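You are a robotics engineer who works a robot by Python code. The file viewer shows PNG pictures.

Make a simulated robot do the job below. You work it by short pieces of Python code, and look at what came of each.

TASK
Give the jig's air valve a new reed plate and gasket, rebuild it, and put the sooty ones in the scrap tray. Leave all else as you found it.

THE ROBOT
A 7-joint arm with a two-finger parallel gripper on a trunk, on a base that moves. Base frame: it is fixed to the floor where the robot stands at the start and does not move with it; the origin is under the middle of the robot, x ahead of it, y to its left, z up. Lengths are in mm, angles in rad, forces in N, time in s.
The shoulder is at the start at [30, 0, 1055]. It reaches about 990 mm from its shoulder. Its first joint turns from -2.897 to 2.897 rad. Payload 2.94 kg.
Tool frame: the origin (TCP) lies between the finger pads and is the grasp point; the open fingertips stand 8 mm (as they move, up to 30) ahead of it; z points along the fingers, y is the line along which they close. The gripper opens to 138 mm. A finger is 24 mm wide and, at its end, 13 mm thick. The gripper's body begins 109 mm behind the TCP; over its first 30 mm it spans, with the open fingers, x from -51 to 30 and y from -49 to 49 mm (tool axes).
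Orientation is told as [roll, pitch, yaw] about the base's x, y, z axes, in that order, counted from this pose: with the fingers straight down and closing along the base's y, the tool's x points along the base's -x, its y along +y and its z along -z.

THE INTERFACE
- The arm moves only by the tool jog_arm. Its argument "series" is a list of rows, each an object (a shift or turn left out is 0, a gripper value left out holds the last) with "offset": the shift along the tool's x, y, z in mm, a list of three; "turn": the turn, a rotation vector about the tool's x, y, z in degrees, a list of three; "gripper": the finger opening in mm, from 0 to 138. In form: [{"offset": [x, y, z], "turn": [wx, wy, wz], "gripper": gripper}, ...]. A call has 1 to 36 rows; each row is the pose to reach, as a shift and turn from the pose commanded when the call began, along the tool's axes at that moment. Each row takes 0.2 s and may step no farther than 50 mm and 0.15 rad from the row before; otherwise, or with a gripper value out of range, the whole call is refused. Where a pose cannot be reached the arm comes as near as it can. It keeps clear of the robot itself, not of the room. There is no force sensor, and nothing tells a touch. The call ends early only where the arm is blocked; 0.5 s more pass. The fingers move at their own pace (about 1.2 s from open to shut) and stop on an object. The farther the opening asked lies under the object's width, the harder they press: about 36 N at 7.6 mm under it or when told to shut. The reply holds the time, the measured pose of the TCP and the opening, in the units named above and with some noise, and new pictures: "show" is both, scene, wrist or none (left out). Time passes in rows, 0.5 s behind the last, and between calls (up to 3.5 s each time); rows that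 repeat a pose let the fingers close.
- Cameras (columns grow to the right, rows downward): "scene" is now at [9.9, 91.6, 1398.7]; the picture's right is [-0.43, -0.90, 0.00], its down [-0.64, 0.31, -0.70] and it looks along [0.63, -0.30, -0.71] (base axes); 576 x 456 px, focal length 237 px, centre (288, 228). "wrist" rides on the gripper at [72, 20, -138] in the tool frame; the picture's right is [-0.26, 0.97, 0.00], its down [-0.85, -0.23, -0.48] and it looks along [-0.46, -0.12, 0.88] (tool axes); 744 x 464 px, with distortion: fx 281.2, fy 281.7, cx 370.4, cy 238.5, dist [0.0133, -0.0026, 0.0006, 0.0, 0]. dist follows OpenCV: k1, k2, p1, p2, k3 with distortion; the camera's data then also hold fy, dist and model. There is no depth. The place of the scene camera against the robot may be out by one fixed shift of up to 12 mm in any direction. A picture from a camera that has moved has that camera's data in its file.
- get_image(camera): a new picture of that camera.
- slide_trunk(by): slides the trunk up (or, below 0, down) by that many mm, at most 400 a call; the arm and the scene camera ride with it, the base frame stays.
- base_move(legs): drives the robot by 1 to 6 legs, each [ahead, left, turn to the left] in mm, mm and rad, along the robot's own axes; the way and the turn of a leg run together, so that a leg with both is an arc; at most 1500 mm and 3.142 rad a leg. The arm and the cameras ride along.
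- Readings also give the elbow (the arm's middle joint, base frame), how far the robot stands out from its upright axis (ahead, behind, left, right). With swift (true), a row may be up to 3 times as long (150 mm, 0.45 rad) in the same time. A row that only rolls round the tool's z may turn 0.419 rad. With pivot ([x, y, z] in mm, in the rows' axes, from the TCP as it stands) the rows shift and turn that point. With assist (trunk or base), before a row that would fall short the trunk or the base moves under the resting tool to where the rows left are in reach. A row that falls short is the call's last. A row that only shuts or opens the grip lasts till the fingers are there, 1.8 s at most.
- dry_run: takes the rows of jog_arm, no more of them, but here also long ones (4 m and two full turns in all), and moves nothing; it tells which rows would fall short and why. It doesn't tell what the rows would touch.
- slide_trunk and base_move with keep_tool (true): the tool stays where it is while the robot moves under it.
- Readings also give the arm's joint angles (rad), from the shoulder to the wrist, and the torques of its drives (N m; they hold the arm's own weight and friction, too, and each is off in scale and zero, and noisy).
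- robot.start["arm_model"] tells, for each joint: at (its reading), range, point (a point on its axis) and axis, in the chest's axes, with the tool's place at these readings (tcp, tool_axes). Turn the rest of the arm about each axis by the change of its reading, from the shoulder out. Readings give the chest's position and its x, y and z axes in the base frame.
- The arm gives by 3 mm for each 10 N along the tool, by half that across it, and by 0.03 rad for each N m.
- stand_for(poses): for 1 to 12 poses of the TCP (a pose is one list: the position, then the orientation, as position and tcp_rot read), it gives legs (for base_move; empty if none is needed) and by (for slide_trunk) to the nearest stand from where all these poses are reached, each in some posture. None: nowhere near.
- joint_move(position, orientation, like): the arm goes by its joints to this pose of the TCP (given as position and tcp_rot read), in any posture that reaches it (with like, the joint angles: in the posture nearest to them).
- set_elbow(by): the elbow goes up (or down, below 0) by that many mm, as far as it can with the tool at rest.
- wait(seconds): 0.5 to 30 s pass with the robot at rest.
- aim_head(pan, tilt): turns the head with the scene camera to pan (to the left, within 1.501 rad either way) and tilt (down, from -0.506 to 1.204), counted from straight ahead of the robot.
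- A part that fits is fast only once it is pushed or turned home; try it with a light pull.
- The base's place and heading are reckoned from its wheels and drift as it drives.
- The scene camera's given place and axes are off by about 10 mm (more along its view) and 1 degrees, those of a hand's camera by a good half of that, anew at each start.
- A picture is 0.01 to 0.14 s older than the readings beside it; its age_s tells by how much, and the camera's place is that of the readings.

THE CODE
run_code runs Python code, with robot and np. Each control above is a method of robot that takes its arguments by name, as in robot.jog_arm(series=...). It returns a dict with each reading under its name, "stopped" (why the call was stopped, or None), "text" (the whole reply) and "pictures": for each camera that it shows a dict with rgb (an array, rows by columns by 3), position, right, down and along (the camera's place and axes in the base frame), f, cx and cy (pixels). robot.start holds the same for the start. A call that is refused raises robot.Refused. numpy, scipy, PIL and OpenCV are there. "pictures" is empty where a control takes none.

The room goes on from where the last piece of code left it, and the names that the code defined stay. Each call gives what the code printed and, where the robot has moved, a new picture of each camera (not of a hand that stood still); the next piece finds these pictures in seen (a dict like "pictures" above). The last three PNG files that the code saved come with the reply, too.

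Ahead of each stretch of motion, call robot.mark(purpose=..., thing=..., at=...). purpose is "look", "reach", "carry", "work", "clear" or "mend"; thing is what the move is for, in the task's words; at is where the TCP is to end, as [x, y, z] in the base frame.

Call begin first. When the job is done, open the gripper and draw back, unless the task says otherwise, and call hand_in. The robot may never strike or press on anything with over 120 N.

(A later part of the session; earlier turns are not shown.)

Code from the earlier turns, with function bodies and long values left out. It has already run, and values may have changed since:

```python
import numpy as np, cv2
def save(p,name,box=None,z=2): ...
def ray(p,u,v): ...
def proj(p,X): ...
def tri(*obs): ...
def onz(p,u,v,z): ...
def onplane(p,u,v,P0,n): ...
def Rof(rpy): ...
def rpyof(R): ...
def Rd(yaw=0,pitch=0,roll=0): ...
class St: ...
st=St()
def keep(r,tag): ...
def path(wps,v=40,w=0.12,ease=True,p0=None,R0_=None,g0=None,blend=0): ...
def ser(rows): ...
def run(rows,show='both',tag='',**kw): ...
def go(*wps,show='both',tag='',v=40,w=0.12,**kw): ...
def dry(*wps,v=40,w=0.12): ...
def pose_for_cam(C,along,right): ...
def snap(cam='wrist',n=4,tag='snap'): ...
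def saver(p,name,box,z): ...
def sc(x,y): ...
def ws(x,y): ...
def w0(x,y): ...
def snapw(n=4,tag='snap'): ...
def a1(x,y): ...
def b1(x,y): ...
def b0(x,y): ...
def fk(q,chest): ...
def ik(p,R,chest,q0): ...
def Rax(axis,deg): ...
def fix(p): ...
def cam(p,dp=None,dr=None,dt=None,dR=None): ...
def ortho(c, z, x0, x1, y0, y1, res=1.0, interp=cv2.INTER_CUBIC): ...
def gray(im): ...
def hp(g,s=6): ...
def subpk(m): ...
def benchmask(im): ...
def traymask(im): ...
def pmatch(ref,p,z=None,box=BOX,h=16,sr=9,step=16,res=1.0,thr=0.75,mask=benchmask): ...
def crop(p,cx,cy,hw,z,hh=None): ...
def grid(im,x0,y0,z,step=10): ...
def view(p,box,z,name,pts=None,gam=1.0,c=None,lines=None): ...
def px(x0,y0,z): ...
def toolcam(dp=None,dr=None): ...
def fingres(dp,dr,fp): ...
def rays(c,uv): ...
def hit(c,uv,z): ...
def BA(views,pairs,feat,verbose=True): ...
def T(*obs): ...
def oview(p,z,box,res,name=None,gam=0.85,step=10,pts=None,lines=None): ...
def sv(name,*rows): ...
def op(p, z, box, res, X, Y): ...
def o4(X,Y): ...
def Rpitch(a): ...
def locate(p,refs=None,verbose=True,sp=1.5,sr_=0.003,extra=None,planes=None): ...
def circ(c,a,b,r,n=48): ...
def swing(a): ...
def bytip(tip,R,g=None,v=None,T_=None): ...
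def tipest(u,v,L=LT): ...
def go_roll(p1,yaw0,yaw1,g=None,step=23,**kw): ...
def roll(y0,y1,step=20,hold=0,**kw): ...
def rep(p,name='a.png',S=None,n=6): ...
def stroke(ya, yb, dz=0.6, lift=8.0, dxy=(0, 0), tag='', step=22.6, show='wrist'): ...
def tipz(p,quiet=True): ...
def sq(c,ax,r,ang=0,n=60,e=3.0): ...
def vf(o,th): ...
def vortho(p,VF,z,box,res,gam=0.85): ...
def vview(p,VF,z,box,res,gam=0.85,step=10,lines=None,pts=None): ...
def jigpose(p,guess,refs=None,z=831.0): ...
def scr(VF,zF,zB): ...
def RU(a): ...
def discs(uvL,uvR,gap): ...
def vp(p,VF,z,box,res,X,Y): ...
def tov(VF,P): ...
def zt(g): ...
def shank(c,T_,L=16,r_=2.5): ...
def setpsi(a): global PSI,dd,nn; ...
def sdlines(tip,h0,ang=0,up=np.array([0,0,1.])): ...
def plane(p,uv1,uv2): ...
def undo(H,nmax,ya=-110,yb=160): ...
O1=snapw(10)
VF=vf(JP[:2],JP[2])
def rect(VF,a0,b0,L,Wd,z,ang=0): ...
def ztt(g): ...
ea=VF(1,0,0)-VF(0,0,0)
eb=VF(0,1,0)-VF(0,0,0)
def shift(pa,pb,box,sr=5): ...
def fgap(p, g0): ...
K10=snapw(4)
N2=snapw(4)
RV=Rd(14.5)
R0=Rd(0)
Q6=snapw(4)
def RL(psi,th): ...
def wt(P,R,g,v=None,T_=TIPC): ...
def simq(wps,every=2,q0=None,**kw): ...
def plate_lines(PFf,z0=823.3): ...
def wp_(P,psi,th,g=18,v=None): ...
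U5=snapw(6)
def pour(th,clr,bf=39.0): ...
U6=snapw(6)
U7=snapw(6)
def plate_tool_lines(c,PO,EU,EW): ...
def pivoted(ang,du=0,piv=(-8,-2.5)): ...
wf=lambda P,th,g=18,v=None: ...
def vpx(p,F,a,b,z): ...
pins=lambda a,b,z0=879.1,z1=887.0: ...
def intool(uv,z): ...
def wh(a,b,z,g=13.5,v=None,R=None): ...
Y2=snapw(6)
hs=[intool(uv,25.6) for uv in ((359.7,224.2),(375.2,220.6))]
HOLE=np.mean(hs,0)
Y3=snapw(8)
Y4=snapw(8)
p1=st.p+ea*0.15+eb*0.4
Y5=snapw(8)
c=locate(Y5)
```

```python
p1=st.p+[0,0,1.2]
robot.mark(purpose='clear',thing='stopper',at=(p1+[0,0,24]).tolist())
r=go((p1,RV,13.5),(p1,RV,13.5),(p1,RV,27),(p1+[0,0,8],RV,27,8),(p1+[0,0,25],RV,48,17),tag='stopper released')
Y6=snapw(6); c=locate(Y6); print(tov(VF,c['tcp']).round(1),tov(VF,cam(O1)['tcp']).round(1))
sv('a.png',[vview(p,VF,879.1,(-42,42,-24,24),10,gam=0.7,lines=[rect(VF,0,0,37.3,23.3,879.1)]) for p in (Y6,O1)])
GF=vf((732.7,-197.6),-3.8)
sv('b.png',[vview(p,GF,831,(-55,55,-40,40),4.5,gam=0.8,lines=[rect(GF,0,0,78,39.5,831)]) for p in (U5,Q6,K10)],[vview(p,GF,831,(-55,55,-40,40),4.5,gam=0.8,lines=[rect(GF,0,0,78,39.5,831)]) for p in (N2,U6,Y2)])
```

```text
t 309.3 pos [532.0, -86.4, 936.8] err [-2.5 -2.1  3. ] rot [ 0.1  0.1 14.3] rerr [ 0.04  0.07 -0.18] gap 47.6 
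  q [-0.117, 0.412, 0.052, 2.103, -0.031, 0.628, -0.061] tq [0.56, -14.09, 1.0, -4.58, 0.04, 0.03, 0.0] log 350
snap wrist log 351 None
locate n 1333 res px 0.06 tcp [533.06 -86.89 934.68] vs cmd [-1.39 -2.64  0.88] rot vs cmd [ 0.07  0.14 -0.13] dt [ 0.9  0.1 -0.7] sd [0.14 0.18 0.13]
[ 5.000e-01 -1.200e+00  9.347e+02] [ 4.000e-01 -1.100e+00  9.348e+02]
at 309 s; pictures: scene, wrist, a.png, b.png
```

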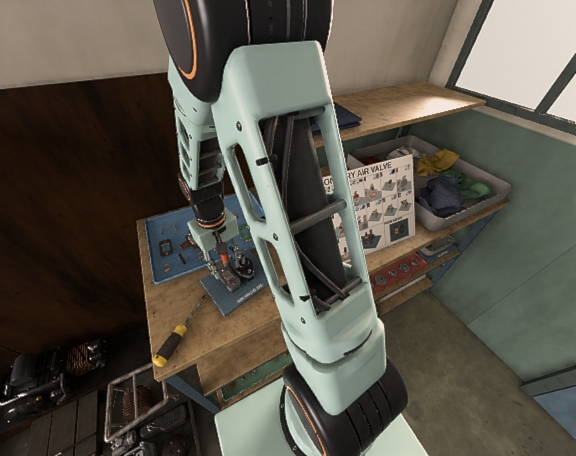

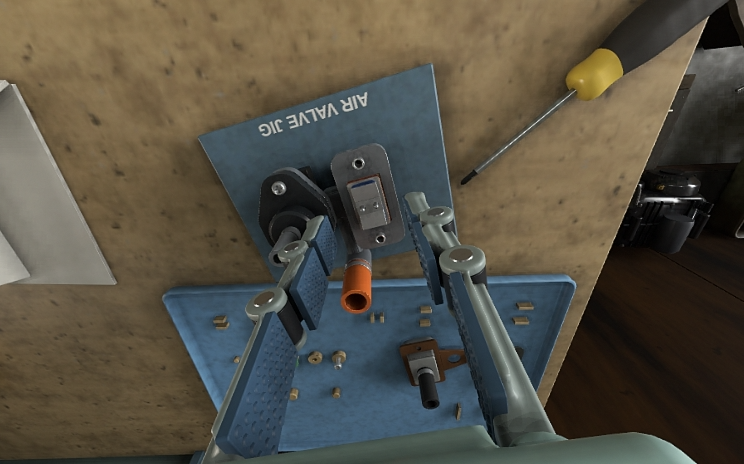

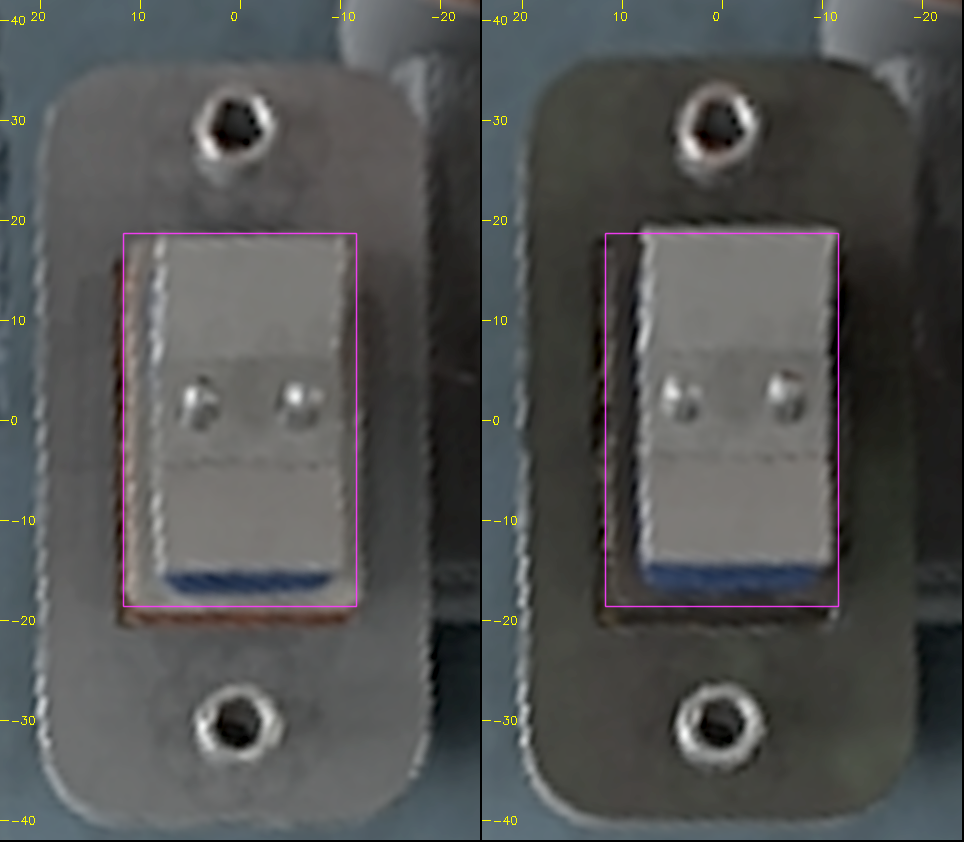

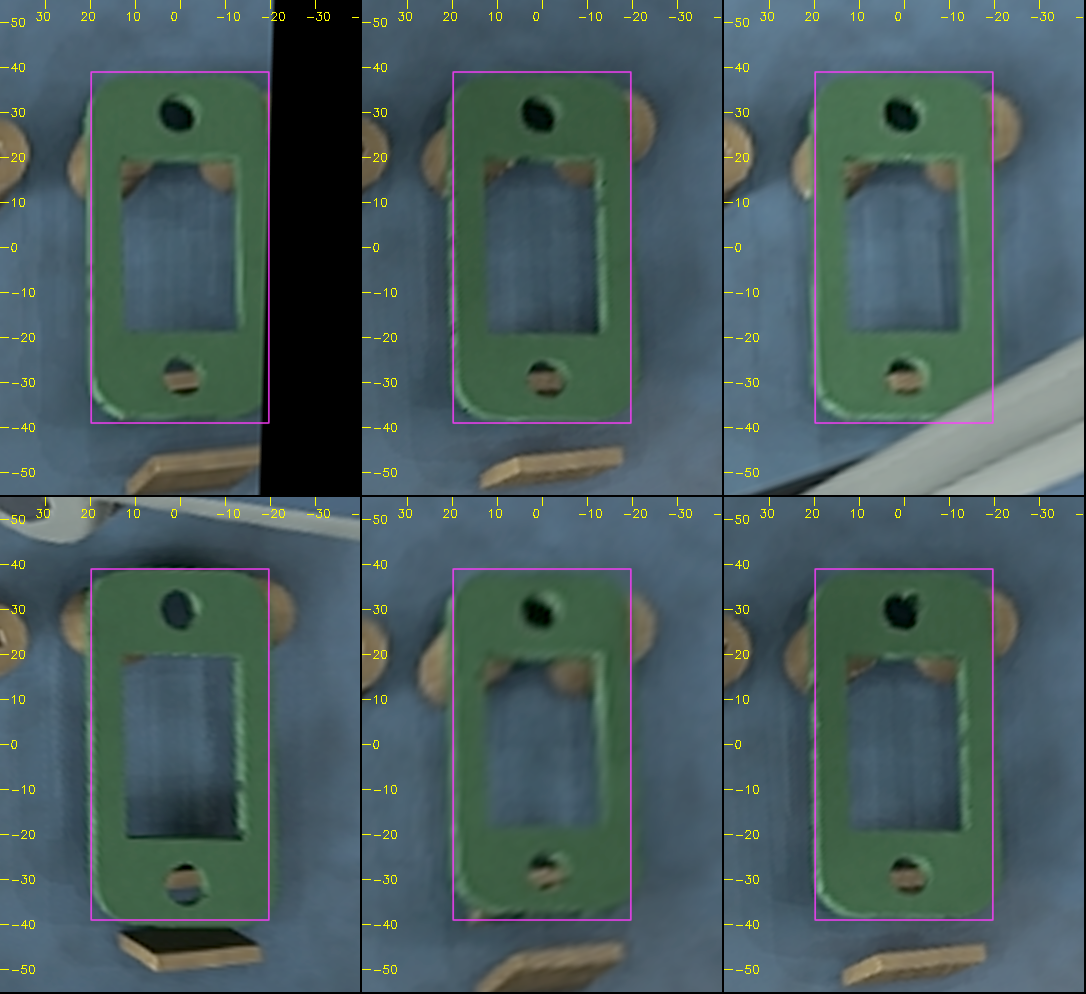

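```python
fing=lambda z:[np.array([VF(a,b,z) for a,b in ((-46,-19.8),(-22,-19.8),(-22,-32.8),(-46,-32.8),(-46,-19.8))])]
rows=[]
for z in (878,886):
    rows.append([vview(p,VF,z,(-60,15,-70,0),5,gam=0.6,lines=fing(z)) for p in (Y6,U5,K10)])
sv('a.png',*rows)
sv('b.png',[view(U7,(340,10,500,180),6,None,gam=0.6)])
for p in (Y6,U5,K10): print(tov(VF,cam(p)['position']).round(0))
```

```text
[ -72.   20. 1070.]
[  23.   71. 1033.]
[  21.   71. 1039.]
at 309 s; pictures: a.png, b.png
```

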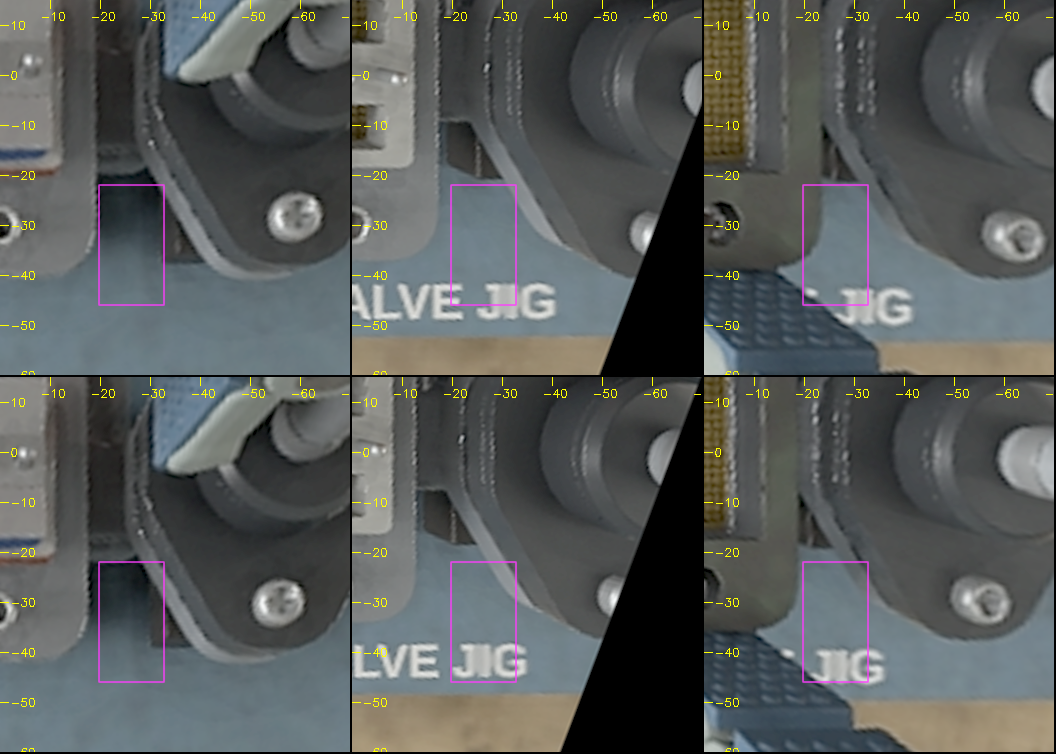

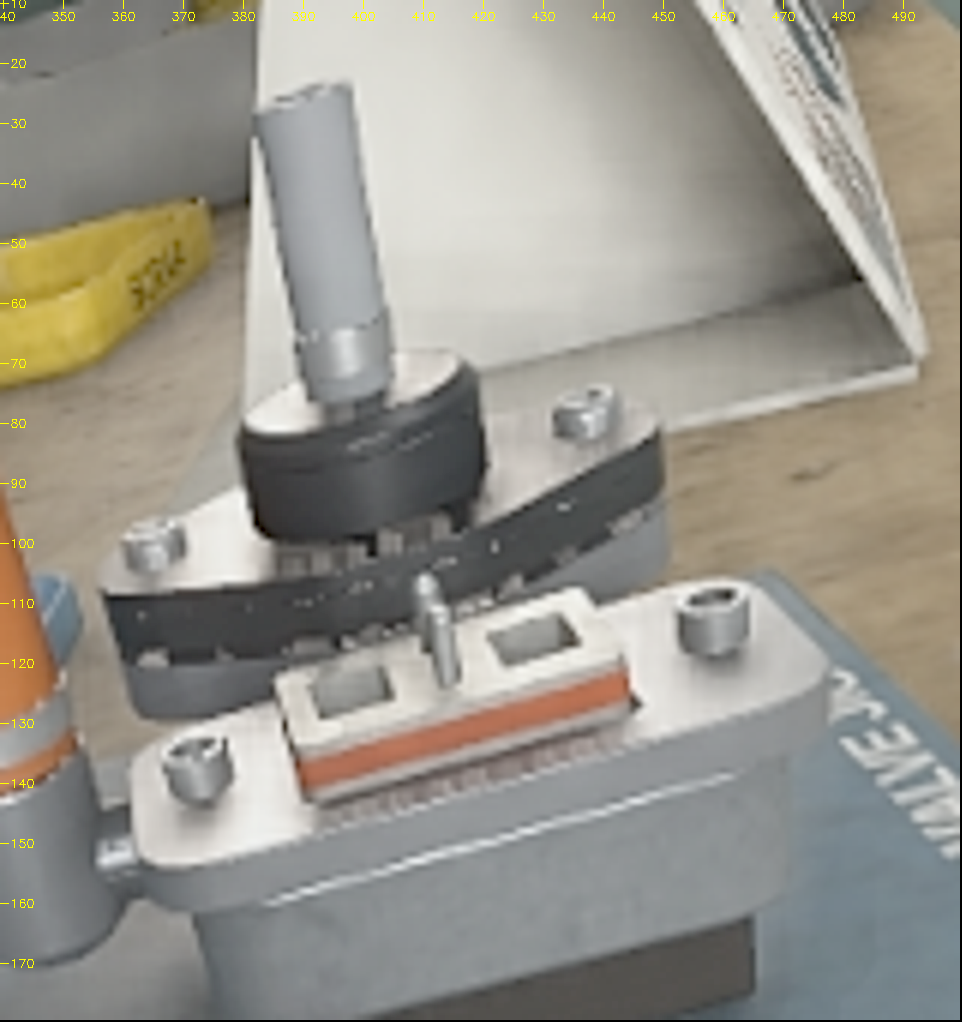

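```python
GF=vf((732.7,-198.0),-2.8); RGN=Rd(-2.8)
robot.mark(purpose='reach',thing='new gasket',at=GF(-32,0,857).tolist())
r=go((VF(12,-4,958),RV,48,22),((625,-135,958),Rd(7),48,34),((680,-183,925),Rd(0),48,34),(GF(-31,0.6,888),RGN,48,22),(GF(-31,0.6,868),RGN,48,10),tag='over new gasket')
Z1=snapw(6); c=locate(Z1); print(tov(GF,c['tcp']).round(2))
sv('a.png',[vview(p,GF,831,(-55,45,-32,32),8,gam=0.8,lines=[rect(GF,0,0,78,39.5,831)]) for p in (Z1,N2)])
```

```text
t 312.2 pos [700.9, -198.0, 868.9] err [-0.9 -2.1  0.9] rot [ 0.1  0.  -2.9] rerr [ 0.06 -0.   -0.06] gap 47.6 
  q [0.056, 0.873, -0.033, 1.47, 0.037, 0.803, -0.056] tq [0.13, -22.13, 0.53, -4.94, 0.0, -0.04, 0.03] log 353
snap wrist log 354 None
locate n 757 res px 0.11 tcp [ 701.36 -197.69  868.86] vs cmd [-0.41 -1.8   0.86] rot vs cmd [0.1  0.28 0.07] dt [ 0.7  0.2 -0. ] sd [0.1  0.11 0.1 ]
[-31.32  -1.22 868.86]
at 312 s; pictures: scene, wrist, a.png
```

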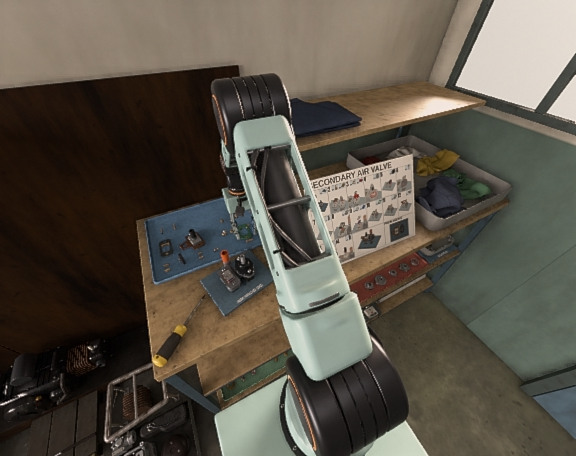

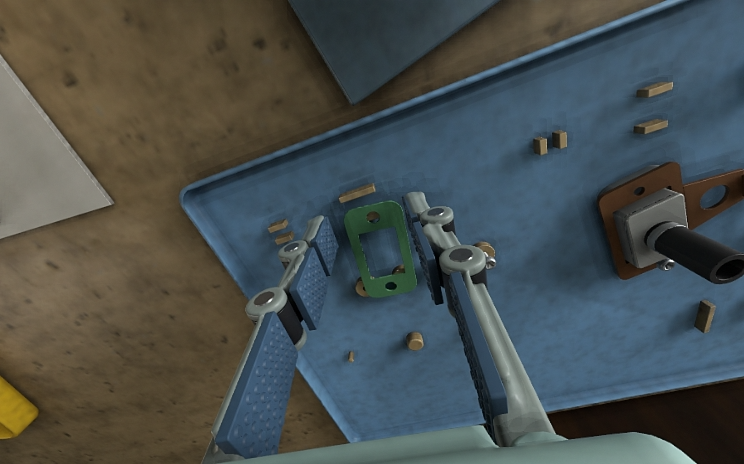

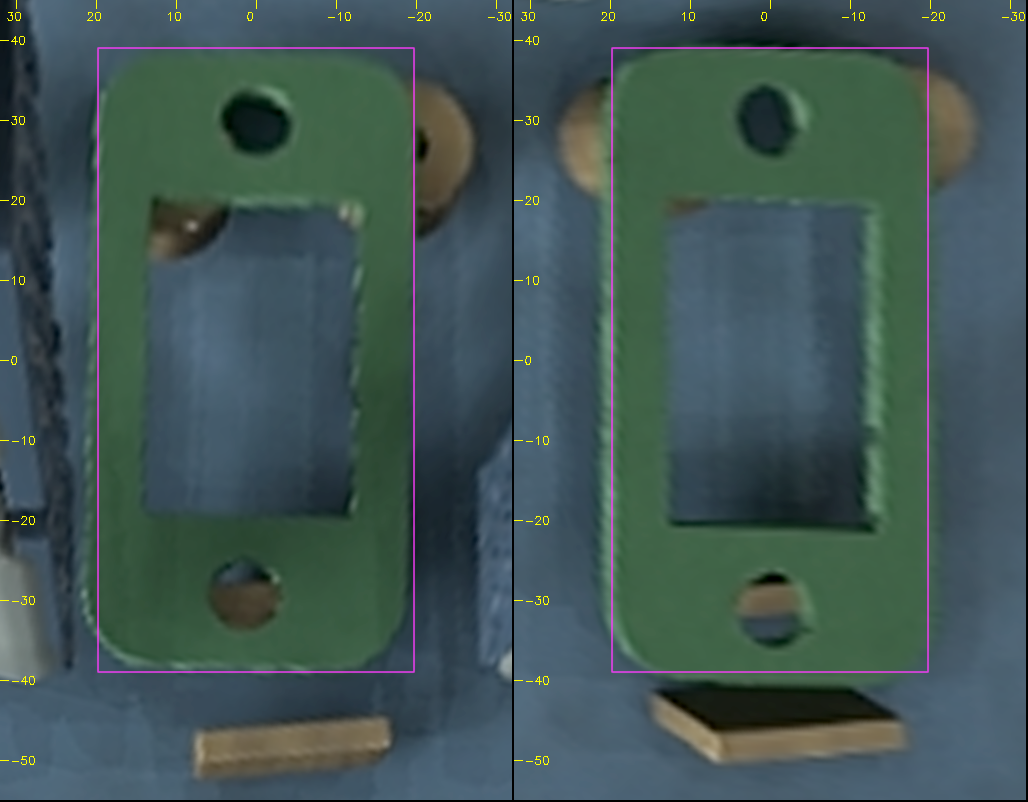

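```python
GF2=vf(GF(-0.15,0.8,0)[:2],-4.3); RG2=RL(-4.4,1.4)
off=c['tcp']-st.p
tgt=GF2(-31.5,0,858.0)+GF2(0.7,0,0)-GF2(0,0,0)
p1=tgt-off*[1,0.8,1]
r=go((p1+[0,0,4],RG2,45,4),(p1,RG2,45,2),tag='at new gasket',show='wrist')
Z2=snapw(4); c=locate(Z2); print(tov(GF2,c['tcp']).round(2),'tips',c['tcp'][2]-ztt(40))
r=go((p1,RG2,34.5),tag='new gasket gripped',show='wrist')
Z3=snapw(6); c=locate(Z3); print(tov(GF2,c['tcp']).round(2),'tips',c['tcp'][2]-ztt(40))
sv('a.png',[vview(p,GF2,832,(-55,45,-32,32),8,gam=0.8,lines=[rect(GF2,0,0,78,39.5,832)]) for p in (Z2,Z3)])
```

```text
t 313.4 pos [701.7, -193.8, 858.4] err [-0.6 -0.4  1.3] rot [ 0.1  1.5 -4.5] rerr [ 0.06  0.08 -0.07] gap 44.4 
  q [0.047, 0.908, -0.04, 1.435, 0.045, 0.827, -0.026] tq [0.13, -22.16, 0.55, -5.14, -0.01, -0.01, 0.03] log 355
snap wrist log 356 None
locate n 682 res px 0.12 tcp [ 701.38 -194.49  857.83] vs cmd [-0.9  -1.05  0.69] rot vs cmd [ 0.15  0.28 -0.03] dt [ 1.5  0.8 -1.3] sd [0.09 0.1  0.09]
[-3.1320e+01  3.6000e-01  8.5783e+02] tips 827.8330367276644
t 314.1 pos [701.7, -193.7, 858.4] err [-0.6 -0.3  1.3] rot [ 0.1  1.5 -4.5] rerr [ 0.06  0.08 -0.07] gap 39.9 
  q [0.047, 0.908, -0.04, 1.435, 0.045, 0.827, -0.026] tq [0.01, -21.95, 0.5, -4.84, 0.03, 0.03, 0.01] log 357
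snap wrist log 358 None
locate n 668 res px 0.12 tcp [ 701.72 -194.2   857.71] vs cmd [-0.56 -0.76  0.57] rot vs cmd [ 0.14  0.28 -0.04] dt [ 2.   1.  -1.5] sd [0.09 0.1  0.09]
[-3.1010e+01  6.7000e-01  8.5771e+02] tips 827.7076736107283
at 314 s; pictures: scene, wrist, a.png
```

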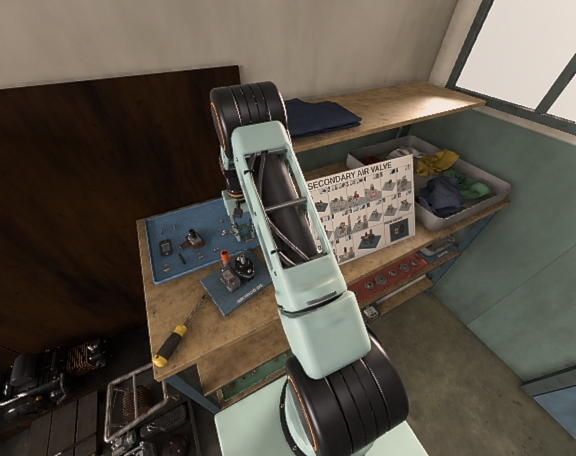

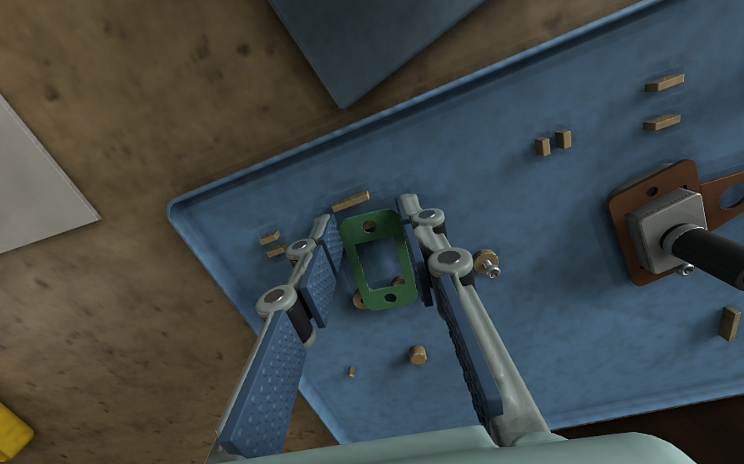

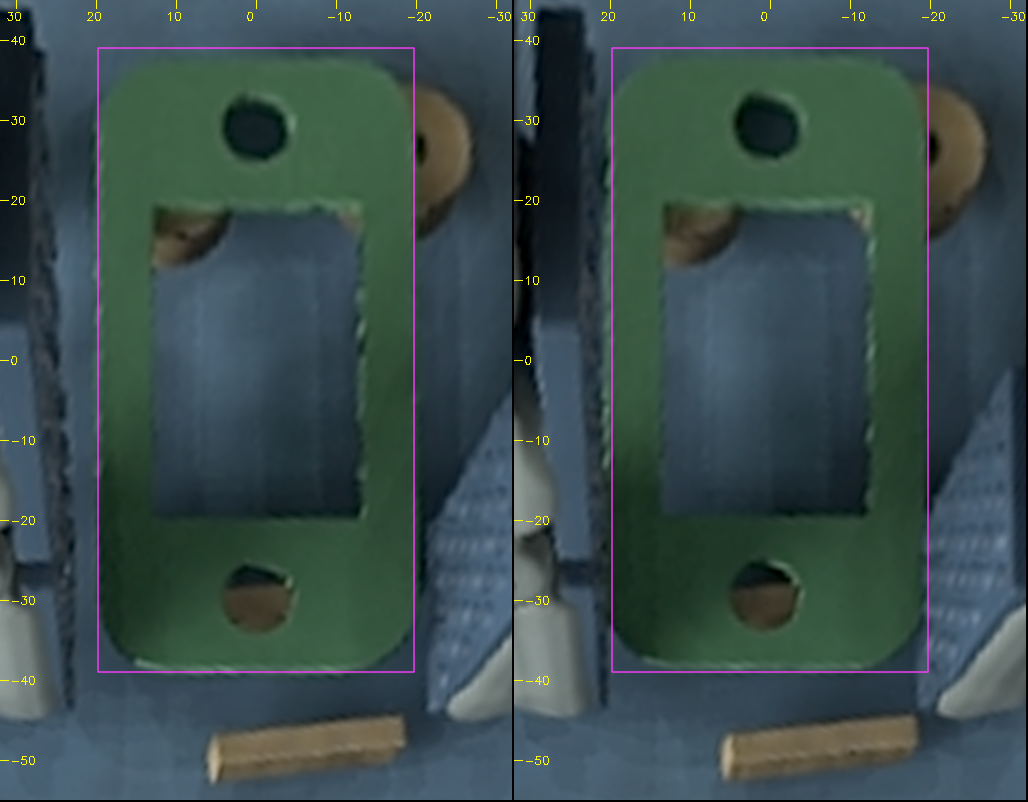

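```python
c=cam(Z3); HN=c['R'].T@(GF2(-29.9,0.55,832.9)-c['tcp']); HFa=c['R'].T@(GF2(29.9,0.15,831.2)-c['tcp']); print(HN.round(2),HFa.round(2))
GC=(HN+HFa)/2
dyaw=np.degrees(np.arctan2(HFa[1]-HN[1],HN[0]-HFa[0])); print('yaw in hand',dyaw)
RVG=Rd(14.5-dyaw)
wg=lambda a,b,z,g=34.5,v=None: wt(VF(a,b,z),RVG,g,v,T_=GC)
robot.mark(purpose='carry',thing='new gasket',at=wg(0,0,877)[0].tolist())
r=go((st.p+[0,0,9],RG2,34.5,4.5),((692,-185,905),Rd(-2),34.5,20),((640,-140,962),Rd(5),34.5,34),((560,-95,972),Rd(12),34.5,34),wg(3,2,925,v=28),wg(1.2,0.8,895,v=15),wg(1.2,0.8,886,v=4.5),wg(1.2,0.8,882.6,v=1.7),tag='gasket over valve')
Z4=snapw(8); c=locate(Z4); print('near',tov(VF,c['tcp']+c['R']@HN).round(2),'far',tov(VF,c['tcp']+c['R']@HFa).round(2),shift(Z3,Z4,(356,215,384,240),4),shift(Z3,Z4,(378,288,402,306),4))
zz=(c['tcp']+c['R']@GC)[2]
dw=[np.array([VF(s*30+4.25*np.cos(t),4.25*np.sin(t),877.9) for t in np.linspace(0,2*np.pi,25)]) for s in (-1,1)]
sv('a.png',[vview(Z4,VF,zz,(-45,45,-28,28),9,gam=0.7,lines=[rect(VF,0,0,78,39.9,zz),rect(VF,0,0,40,26,zz)]),vview(Z4,VF,877.9,(-45,45,-28,28),9,gam=0.7,lines=dw)])
```

```text
[-1.84 -0.17 24.76] [-61.66  -0.43  24.7 ]
yaw in hand -0.24526262747806202
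t 318.8 pos [501.0, -95.1, 908.1] err [-1.4 -2.5  0.8] rot [ 0.1  0.1 14.7] rerr [ 0.04  0.07 -0.08] gap 39.9 
  q [-0.113, 0.414, 0.049, 2.224, -0.038, 0.506, -0.066] tq [0.62, -13.48, 1.02, -3.52, 0.02, -0.01, 0.01] log 360
snap wrist log 361 None
locate n 1248 res px 0.07 tcp [500.55 -94.41 908.13] vs cmd [-1.88 -1.79  0.8 ] rot vs cmd [0.01 0.23 0.01] dt [-0.  -0.  -0.8] sd [0.1  0.13 0.1 ]
near [-3.1080e+01 -4.4000e-01  8.8336e+02] far [ 2.8750e+01 -4.3000e-01  8.8319e+02] (np.float32(-0.94), np.float32(0.28), 0.63) (np.float32(0.04), np.float32(0.39), 0.83)
at 319 s; pictures: scene, wrist, a.png
```

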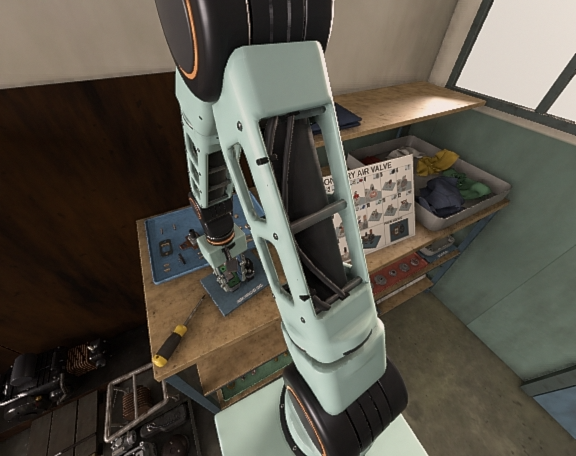

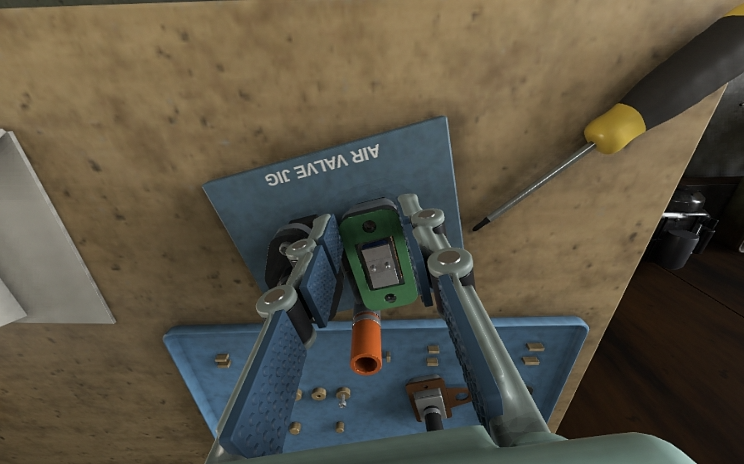

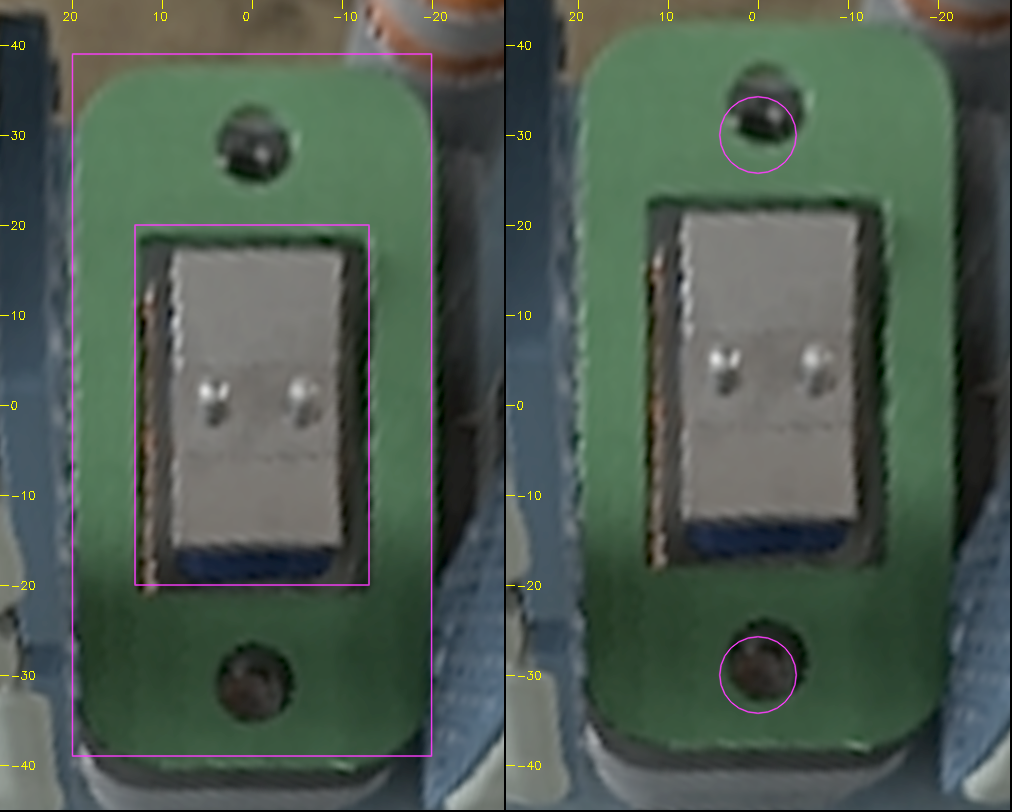

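```python
p1=st.p+ea*1.15+eb*0.5
r=go((p1+[0,0,-0.8],RVG,34.5,0.7),(p1+[0,0,-3.2],RVG,34.5,0.8),tag='gasket at dowels')
Z5=snapw(8); c=locate(Z5); print('near',tov(VF,c['tcp']+c['R']@HN).round(2),'far',tov(VF,c['tcp']+c['R']@HFa).round(2))
zz=(c['tcp']+c['R']@GC)[2]
sv('a.png',[vview(Z5,VF,zz,(-45,45,-28,28),9,gam=0.6,lines=[rect(VF,0,0.2,78,39.9,zz),rect(VF,0,0.2,40,26,zz)]),vview(Z5,VF,877.9,(-45,45,-28,28),9,gam=0.6)])
```

```text
t 320.3 pos [503.6, -93.3, 905.2] err [ 0.2 -1.5  1.1] rot [ 0.1  0.  14.7] rerr [ 0.06  0.01 -0.08] gap 39.9 
  q [-0.115, 0.424, 0.049, 2.218, -0.04, 0.499, -0.063] tq [0.02, -13.07, 0.74, -2.81, -0.04, -0.09, 0.07] log 363
snap wrist log 364 None
locate n 1221 res px 0.07 tcp [502.35 -93.45 905.52] vs cmd [-1.07 -1.61  1.39] rot vs cmd [0.04 0.16 0.02] dt [1.  1.  0.2] sd [0.1  0.13 0.1 ]
near [-2.9060e+01  4.0000e-02  8.8075e+02] far [3.0760e+01 7.0000e-02 8.8066e+02]
at 320 s; pictures: scene, wrist, a.png
```

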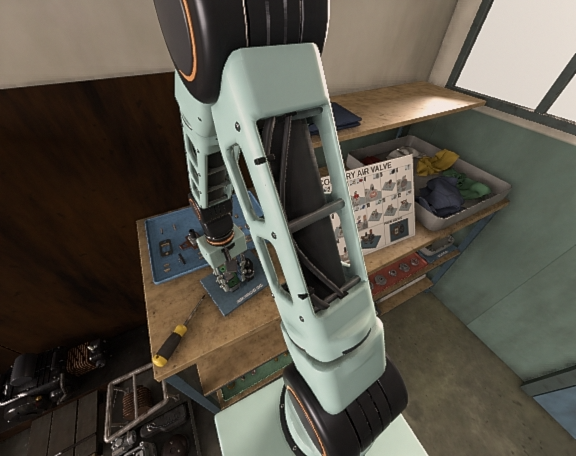

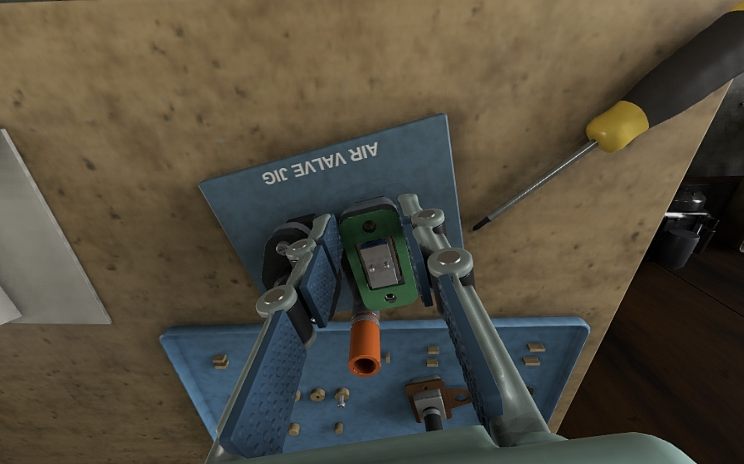

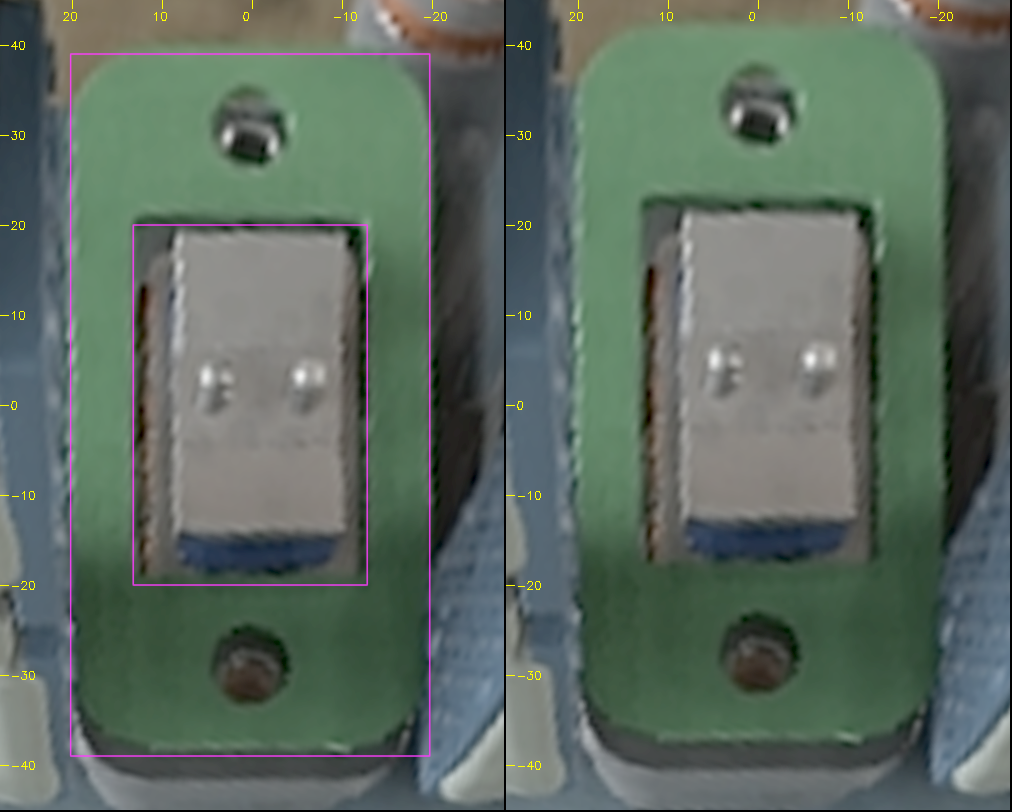

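```python
p1=st.p-ea*0.8+eb*0.1
r=go((p1+[0,0,-1.1],RVG,34.5,0.5),tag='gasket at dowels2',show='wrist')
Z6=snapw(8); c=locate(Z6); print('near',tov(VF,c['tcp']+c['R']@HN).round(2),'far',tov(VF,c['tcp']+c['R']@HFa).round(2))
zz=(c['tcp']+c['R']@GC)[2]
sv('a.png',[vview(Z6,VF,zz,(-45,45,-28,28),9,gam=0.6,lines=[rect(VF,0,0.2,78,39.9,zz),rect(VF,0,0.2,40,26,zz)])])
```

```text
t 321.0 pos [503.2, -93.1, 905.2] err [ 0.6 -1.2  2.2] rot [-0.1  0.  14.6] rerr [-0.11 -0.03 -0.13] gap 39.9 
  q [-0.117, 0.424, 0.049, 2.222, -0.042, 0.496, -0.059] tq [-0.35, -11.96, 1.0, -1.94, -0.01, 0.06, 0.03] log 365
snap wrist log 366 None
locate n 1214 res px 0.07 tcp [501.92 -93.23 905.36] vs cmd [-0.7  -1.28  2.33] rot vs cmd [ 0.01  0.01 -0.06] dt [ 1.7 -0.   1. ] sd [0.1  0.13 0.1 ]
near [-2.936e+01  3.400e-01  8.806e+02] far [3.0460e+01 2.8000e-01 8.8066e+02]
at 321 s; pictures: scene, wrist, a.png
```

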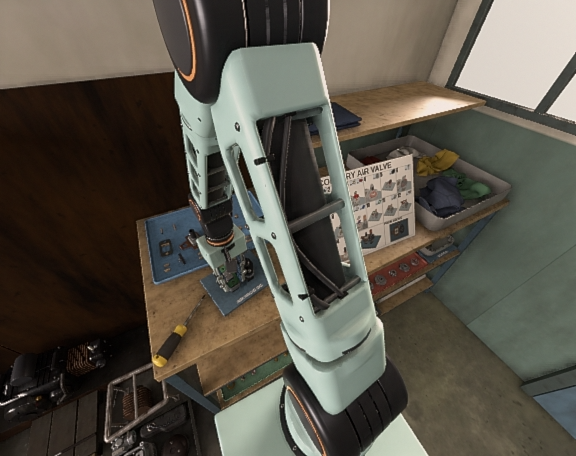

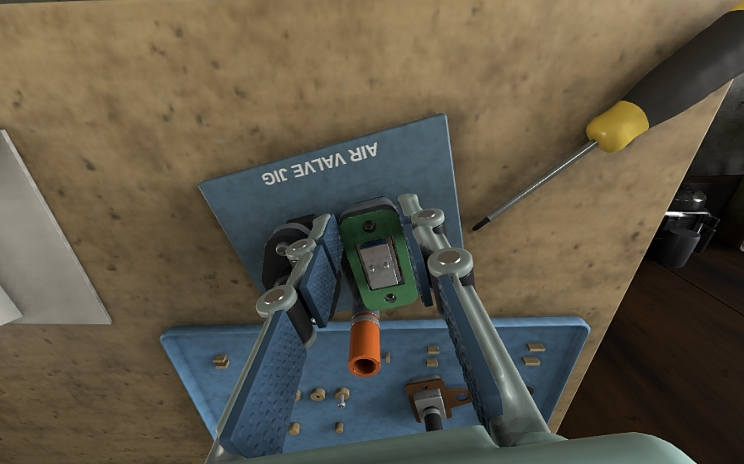

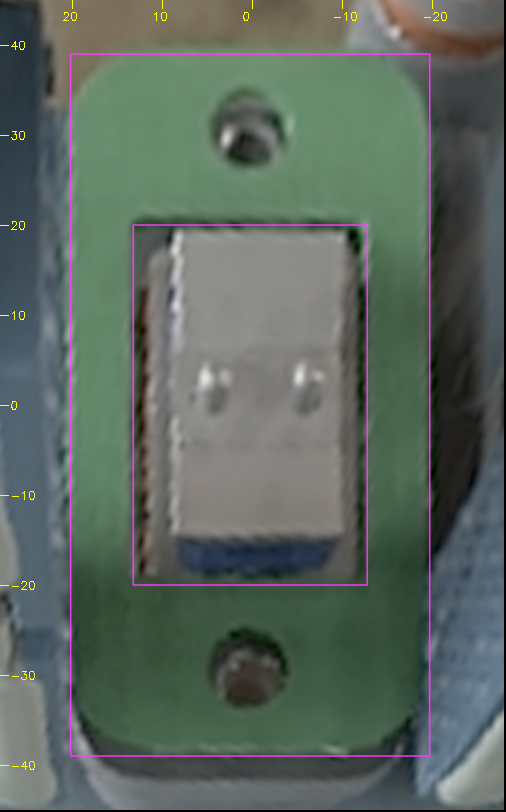

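```python
p1=st.p-ea*0.9
r=go((p1+[0,0,1.3],RVG,34.5,0.8),(p1+[0,0,-1.2],RVG,34.5,0.6),tag='gasket at dowels3',show='wrist')
Z7=snapw(8); c=locate(Z7); print('near',tov(VF,c['tcp']+c['R']@HN).round(2),'far',tov(VF,c['tcp']+c['R']@HFa).round(2))
zz=(c['tcp']+c['R']@GC)[2]
sv('a.png',[vview(Z7,VF,zz,(-45,45,-40,28),9,gam=0.6,lines=[rect(VF,0,0.2,78,39.9,zz),rect(VF,0,0.2,40,26,zz)])])
```

```text
t 322.5 pos [500.4, -93.2, 905.7] err [-1.3 -1.   3.9] rot [ 0.   0.  14.7] rerr [ 0.    0.   -0.08] gap 39.9 
  q [-0.115, 0.422, 0.049, 2.227, -0.04, 0.492, -0.063] tq [0.08, -10.89, 1.03, -2.73, -0.02, -0.11, -0.01] log 367
snap wrist log 368 None
locate n 1227 res px 0.07 tcp [500.13 -93.83 904.69] vs cmd [-1.62 -1.66  2.86] rot vs cmd [0.03 0.13 0.  ] dt [ 0.2 -0.  -0.5] sd [0.1  0.13 0.1 ]
near [-3.1300e+01  2.3000e-01  8.7992e+02] far [2.8530e+01 2.3000e-01 8.7986e+02]
at 323 s; pictures: scene, wrist, a.png
```

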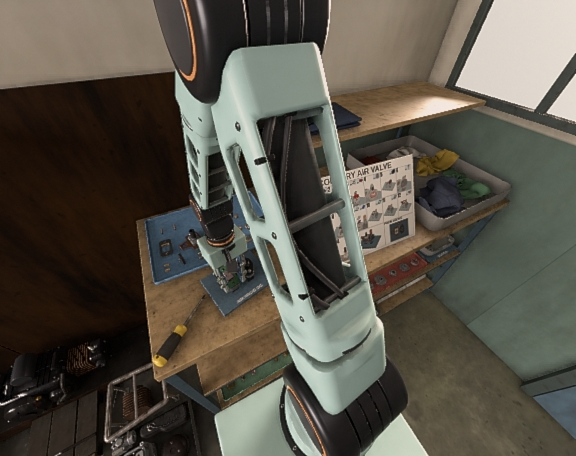

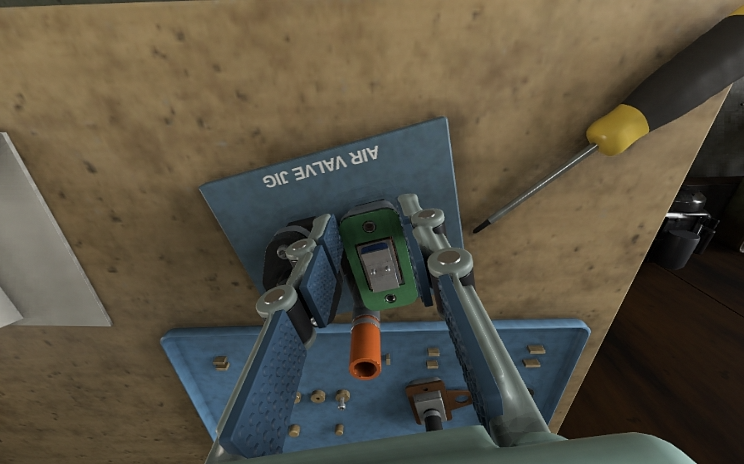

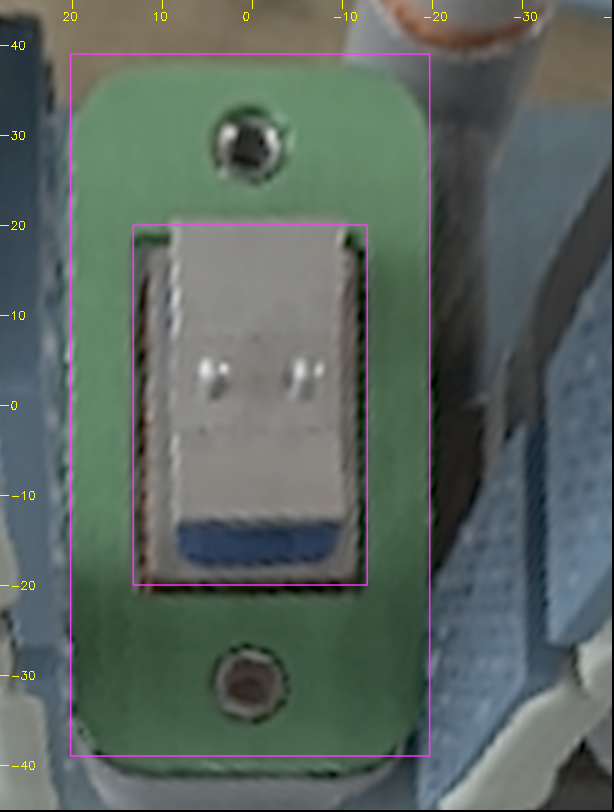

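```python
p1=st.p+ea*1.7+[0,0,0.4]
r=go((p1,RVG,34.5,0.3),tag='gasket slide',show='wrist')
Z8=snapw(8); c=locate(Z8); print('near',tov(VF,c['tcp']+c['R']@HN).round(2),'far',tov(VF,c['tcp']+c['R']@HFa).round(2))
zz=(c['tcp']+c['R']@GC)[2]
sv('a.png',[vview(Z8,VF,zz,(-45,45,-40,28),9,gam=0.6,lines=[rect(VF,0,0.2,78,39.9,zz),rect(VF,0,0.2,40,26,zz)])])
```

```text
t 323.8 pos [502.3, -93.2, 902.9] err [-1.1 -1.5  0.7] rot [ 0.1  0.1 14.6] rerr [ 0.03  0.13 -0.19] gap 39.9 
  q [-0.119, 0.429, 0.047, 2.222, -0.042, 0.494, -0.059] tq [-0.64, -13.91, 1.22, -2.41, 0.13, 0.04, 0.03] log 369
snap wrist log 370 None
locate n 1197 res px 0.07 tcp [501.15 -93.56 903.37] vs cmd [-2.24 -1.81  1.14] rot vs cmd [0.01 0.25 0.  ] dt [ 0.2 -0.7  0.4] sd [0.1  0.13 0.1 ]
near [-3.029e+01  2.300e-01  8.786e+02] far [2.9540e+01 2.4000e-01 8.7842e+02]
at 324 s; pictures: scene, wrist, a.png
```

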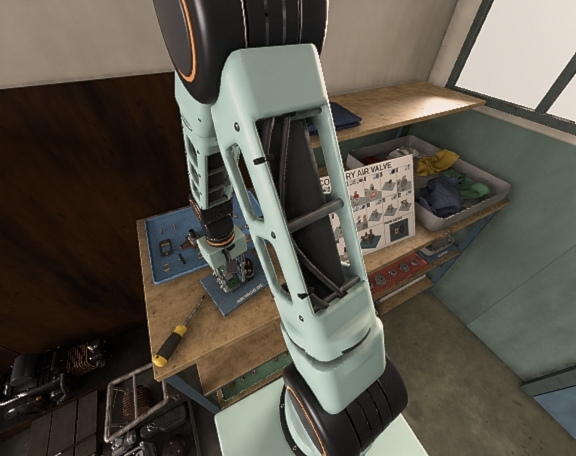

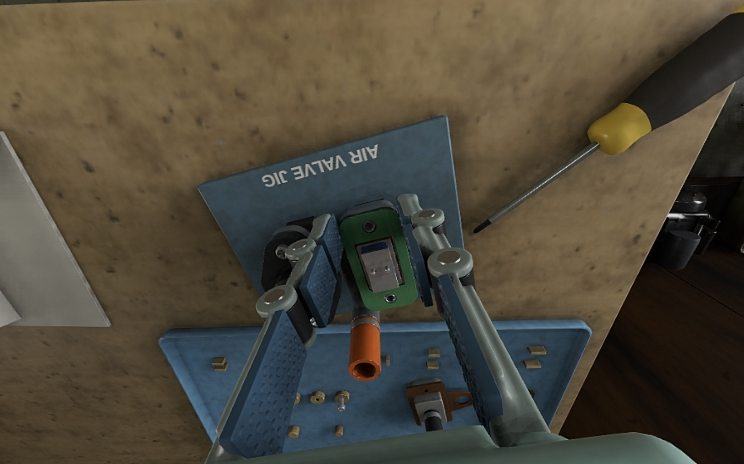

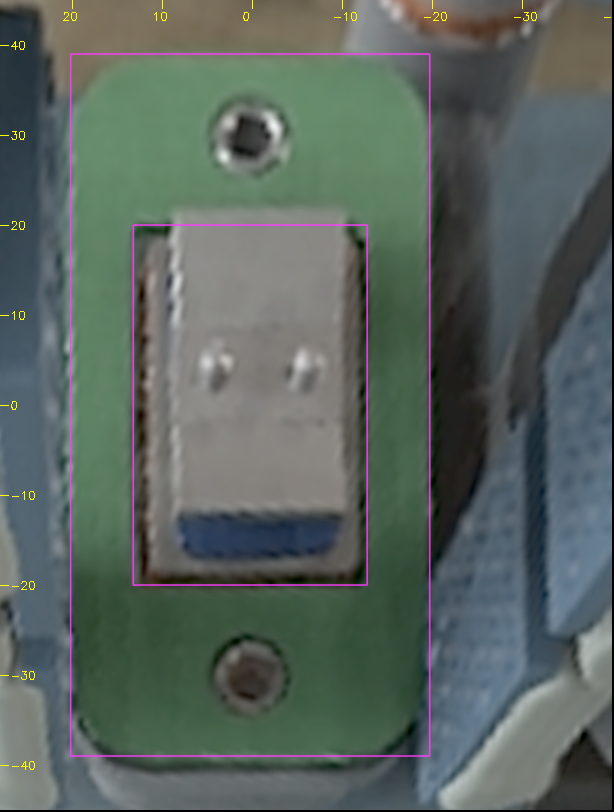

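```python
robot.mark(purpose='work',thing='new gasket: press it down on its dowels',at=(c['tcp']+[0,0,-3.8]).tolist())
p1=st.p-ea*0.3+[0,0,-4.0]
r=go((p1,RVG,34.5,0.8),tag='gasket down',show='wrist')
Z9=snapw(8); c=locate(Z9); print('near',tov(VF,c['tcp']+c['R']@HN).round(2),'far',tov(VF,c['tcp']+c['R']@HFa).round(2))
zz=(c['tcp']+c['R']@GC)[2]
sv('a.png',[vview(Z9,VF,zz,(-45,45,-40,28),9,gam=0.6,lines=[rect(VF,0,0.2,78,39.9,zz),rect(VF,0,0.2,40,26,zz)])])
```

```text
t 325.1 pos [502.2, -93.1, 902.7] err [-0.9 -1.3  4.5] rot [-0.2  0.  14.7] rerr [-0.22 -0.06 -0.02] gap 39.9 
  q [-0.124, 0.431, 0.044, 2.222, -0.045, 0.489, -0.054] tq [0.94, -10.65, 0.87, -3.02, -0.02, -0.47, -0.07] log 371
snap wrist log 372 None
locate n 1208 res px 0.07 tcp [501.32 -93.52 902.4 ] vs cmd [-1.78 -1.69  4.16] rot vs cmd [-0.22  0.   -0.04] dt [ 0.5  0.1 -1.5] sd [0.09 0.13 0.1 ]
near [-3.0040e+01  1.1000e-01  8.7763e+02] far [2.9790e+01 8.0000e-02 8.7763e+02]
at 325 s; pictures: scene, wrist, a.png
```

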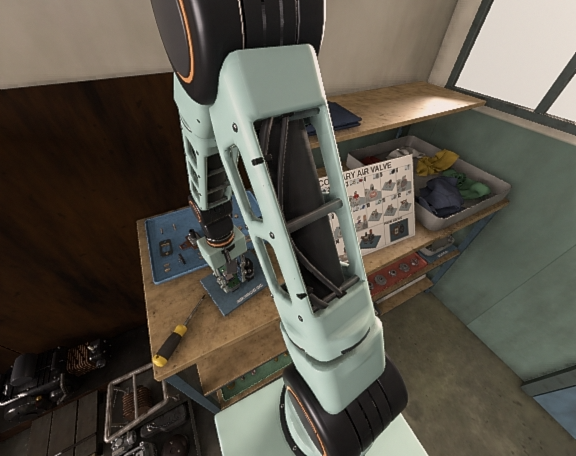

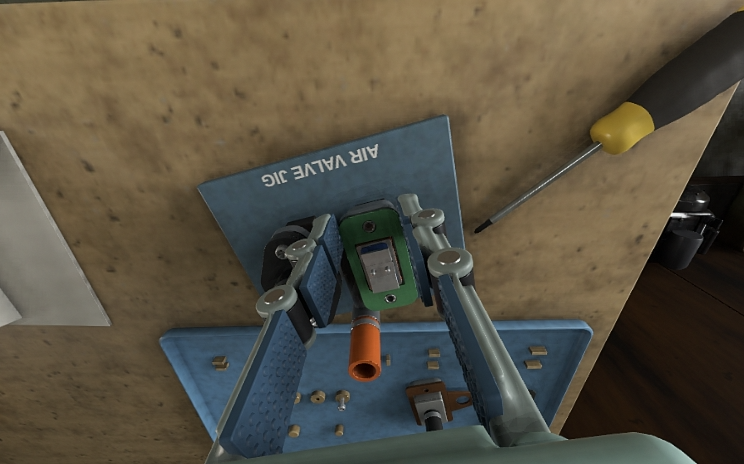

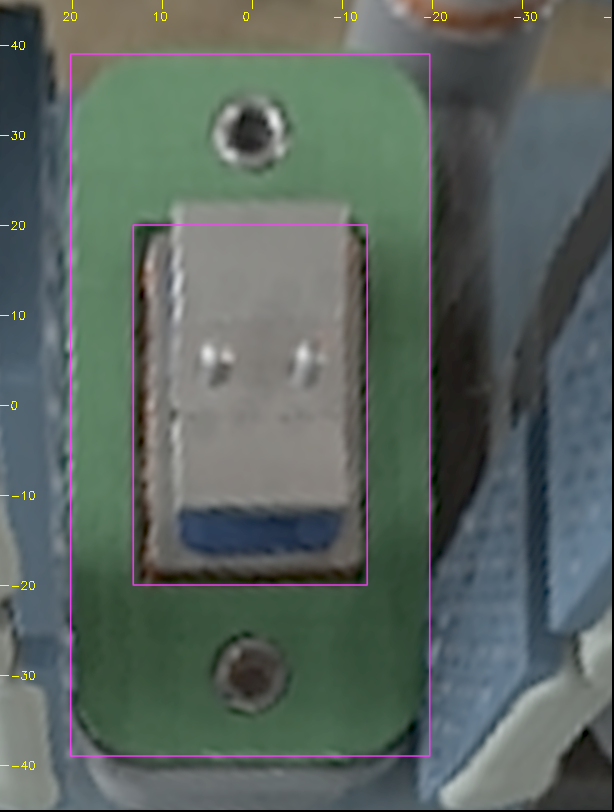

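```python
p1=st.p+[0,0,3.4]
robot.mark(purpose='clear',thing='new gasket',at=(p1+[0,0,20]).tolist())
r=go((p1,RVG,34.5,1.7),(p1,RVG,34.5),(p1,RVG,43.5),(p1+[0,0,16],RVG,43.5,8),tag='gasket released')
Z10=snapw(8); c=locate(Z10)
sv('a.png',[vview(p,VF,874.6,(-45,45,-28,28),9,gam=0.6,lines=[rect(VF,0,0.2,78,39.9,874.6),rect(VF,0,0.2,40,26,874.6)]) for p in (Z10,O1)])
```

```text
t 327.0 pos [501.8, -94.1, 918.6] err [-1.3 -2.3  1. ] rot [ 0.   0.1 14.8] rerr [-0.01  0.06  0.04] gap 44.0 
  q [-0.112, 0.391, 0.052, 2.215, -0.038, 0.536, -0.066] tq [0.42, -13.55, 0.92, -3.77, 0.04, 0.14, -0.03] log 374
snap wrist log 375 None
locate n 1371 res px 0.06 tcp [501.74 -93.85 918.31] vs cmd [-1.36 -2.03  0.68] rot vs cmd [-0.01  0.16  0.06] dt [ 0.5 -0.  -1.3] sd [0.11 0.14 0.12]
at 327 s; pictures: scene, wrist, a.png
```

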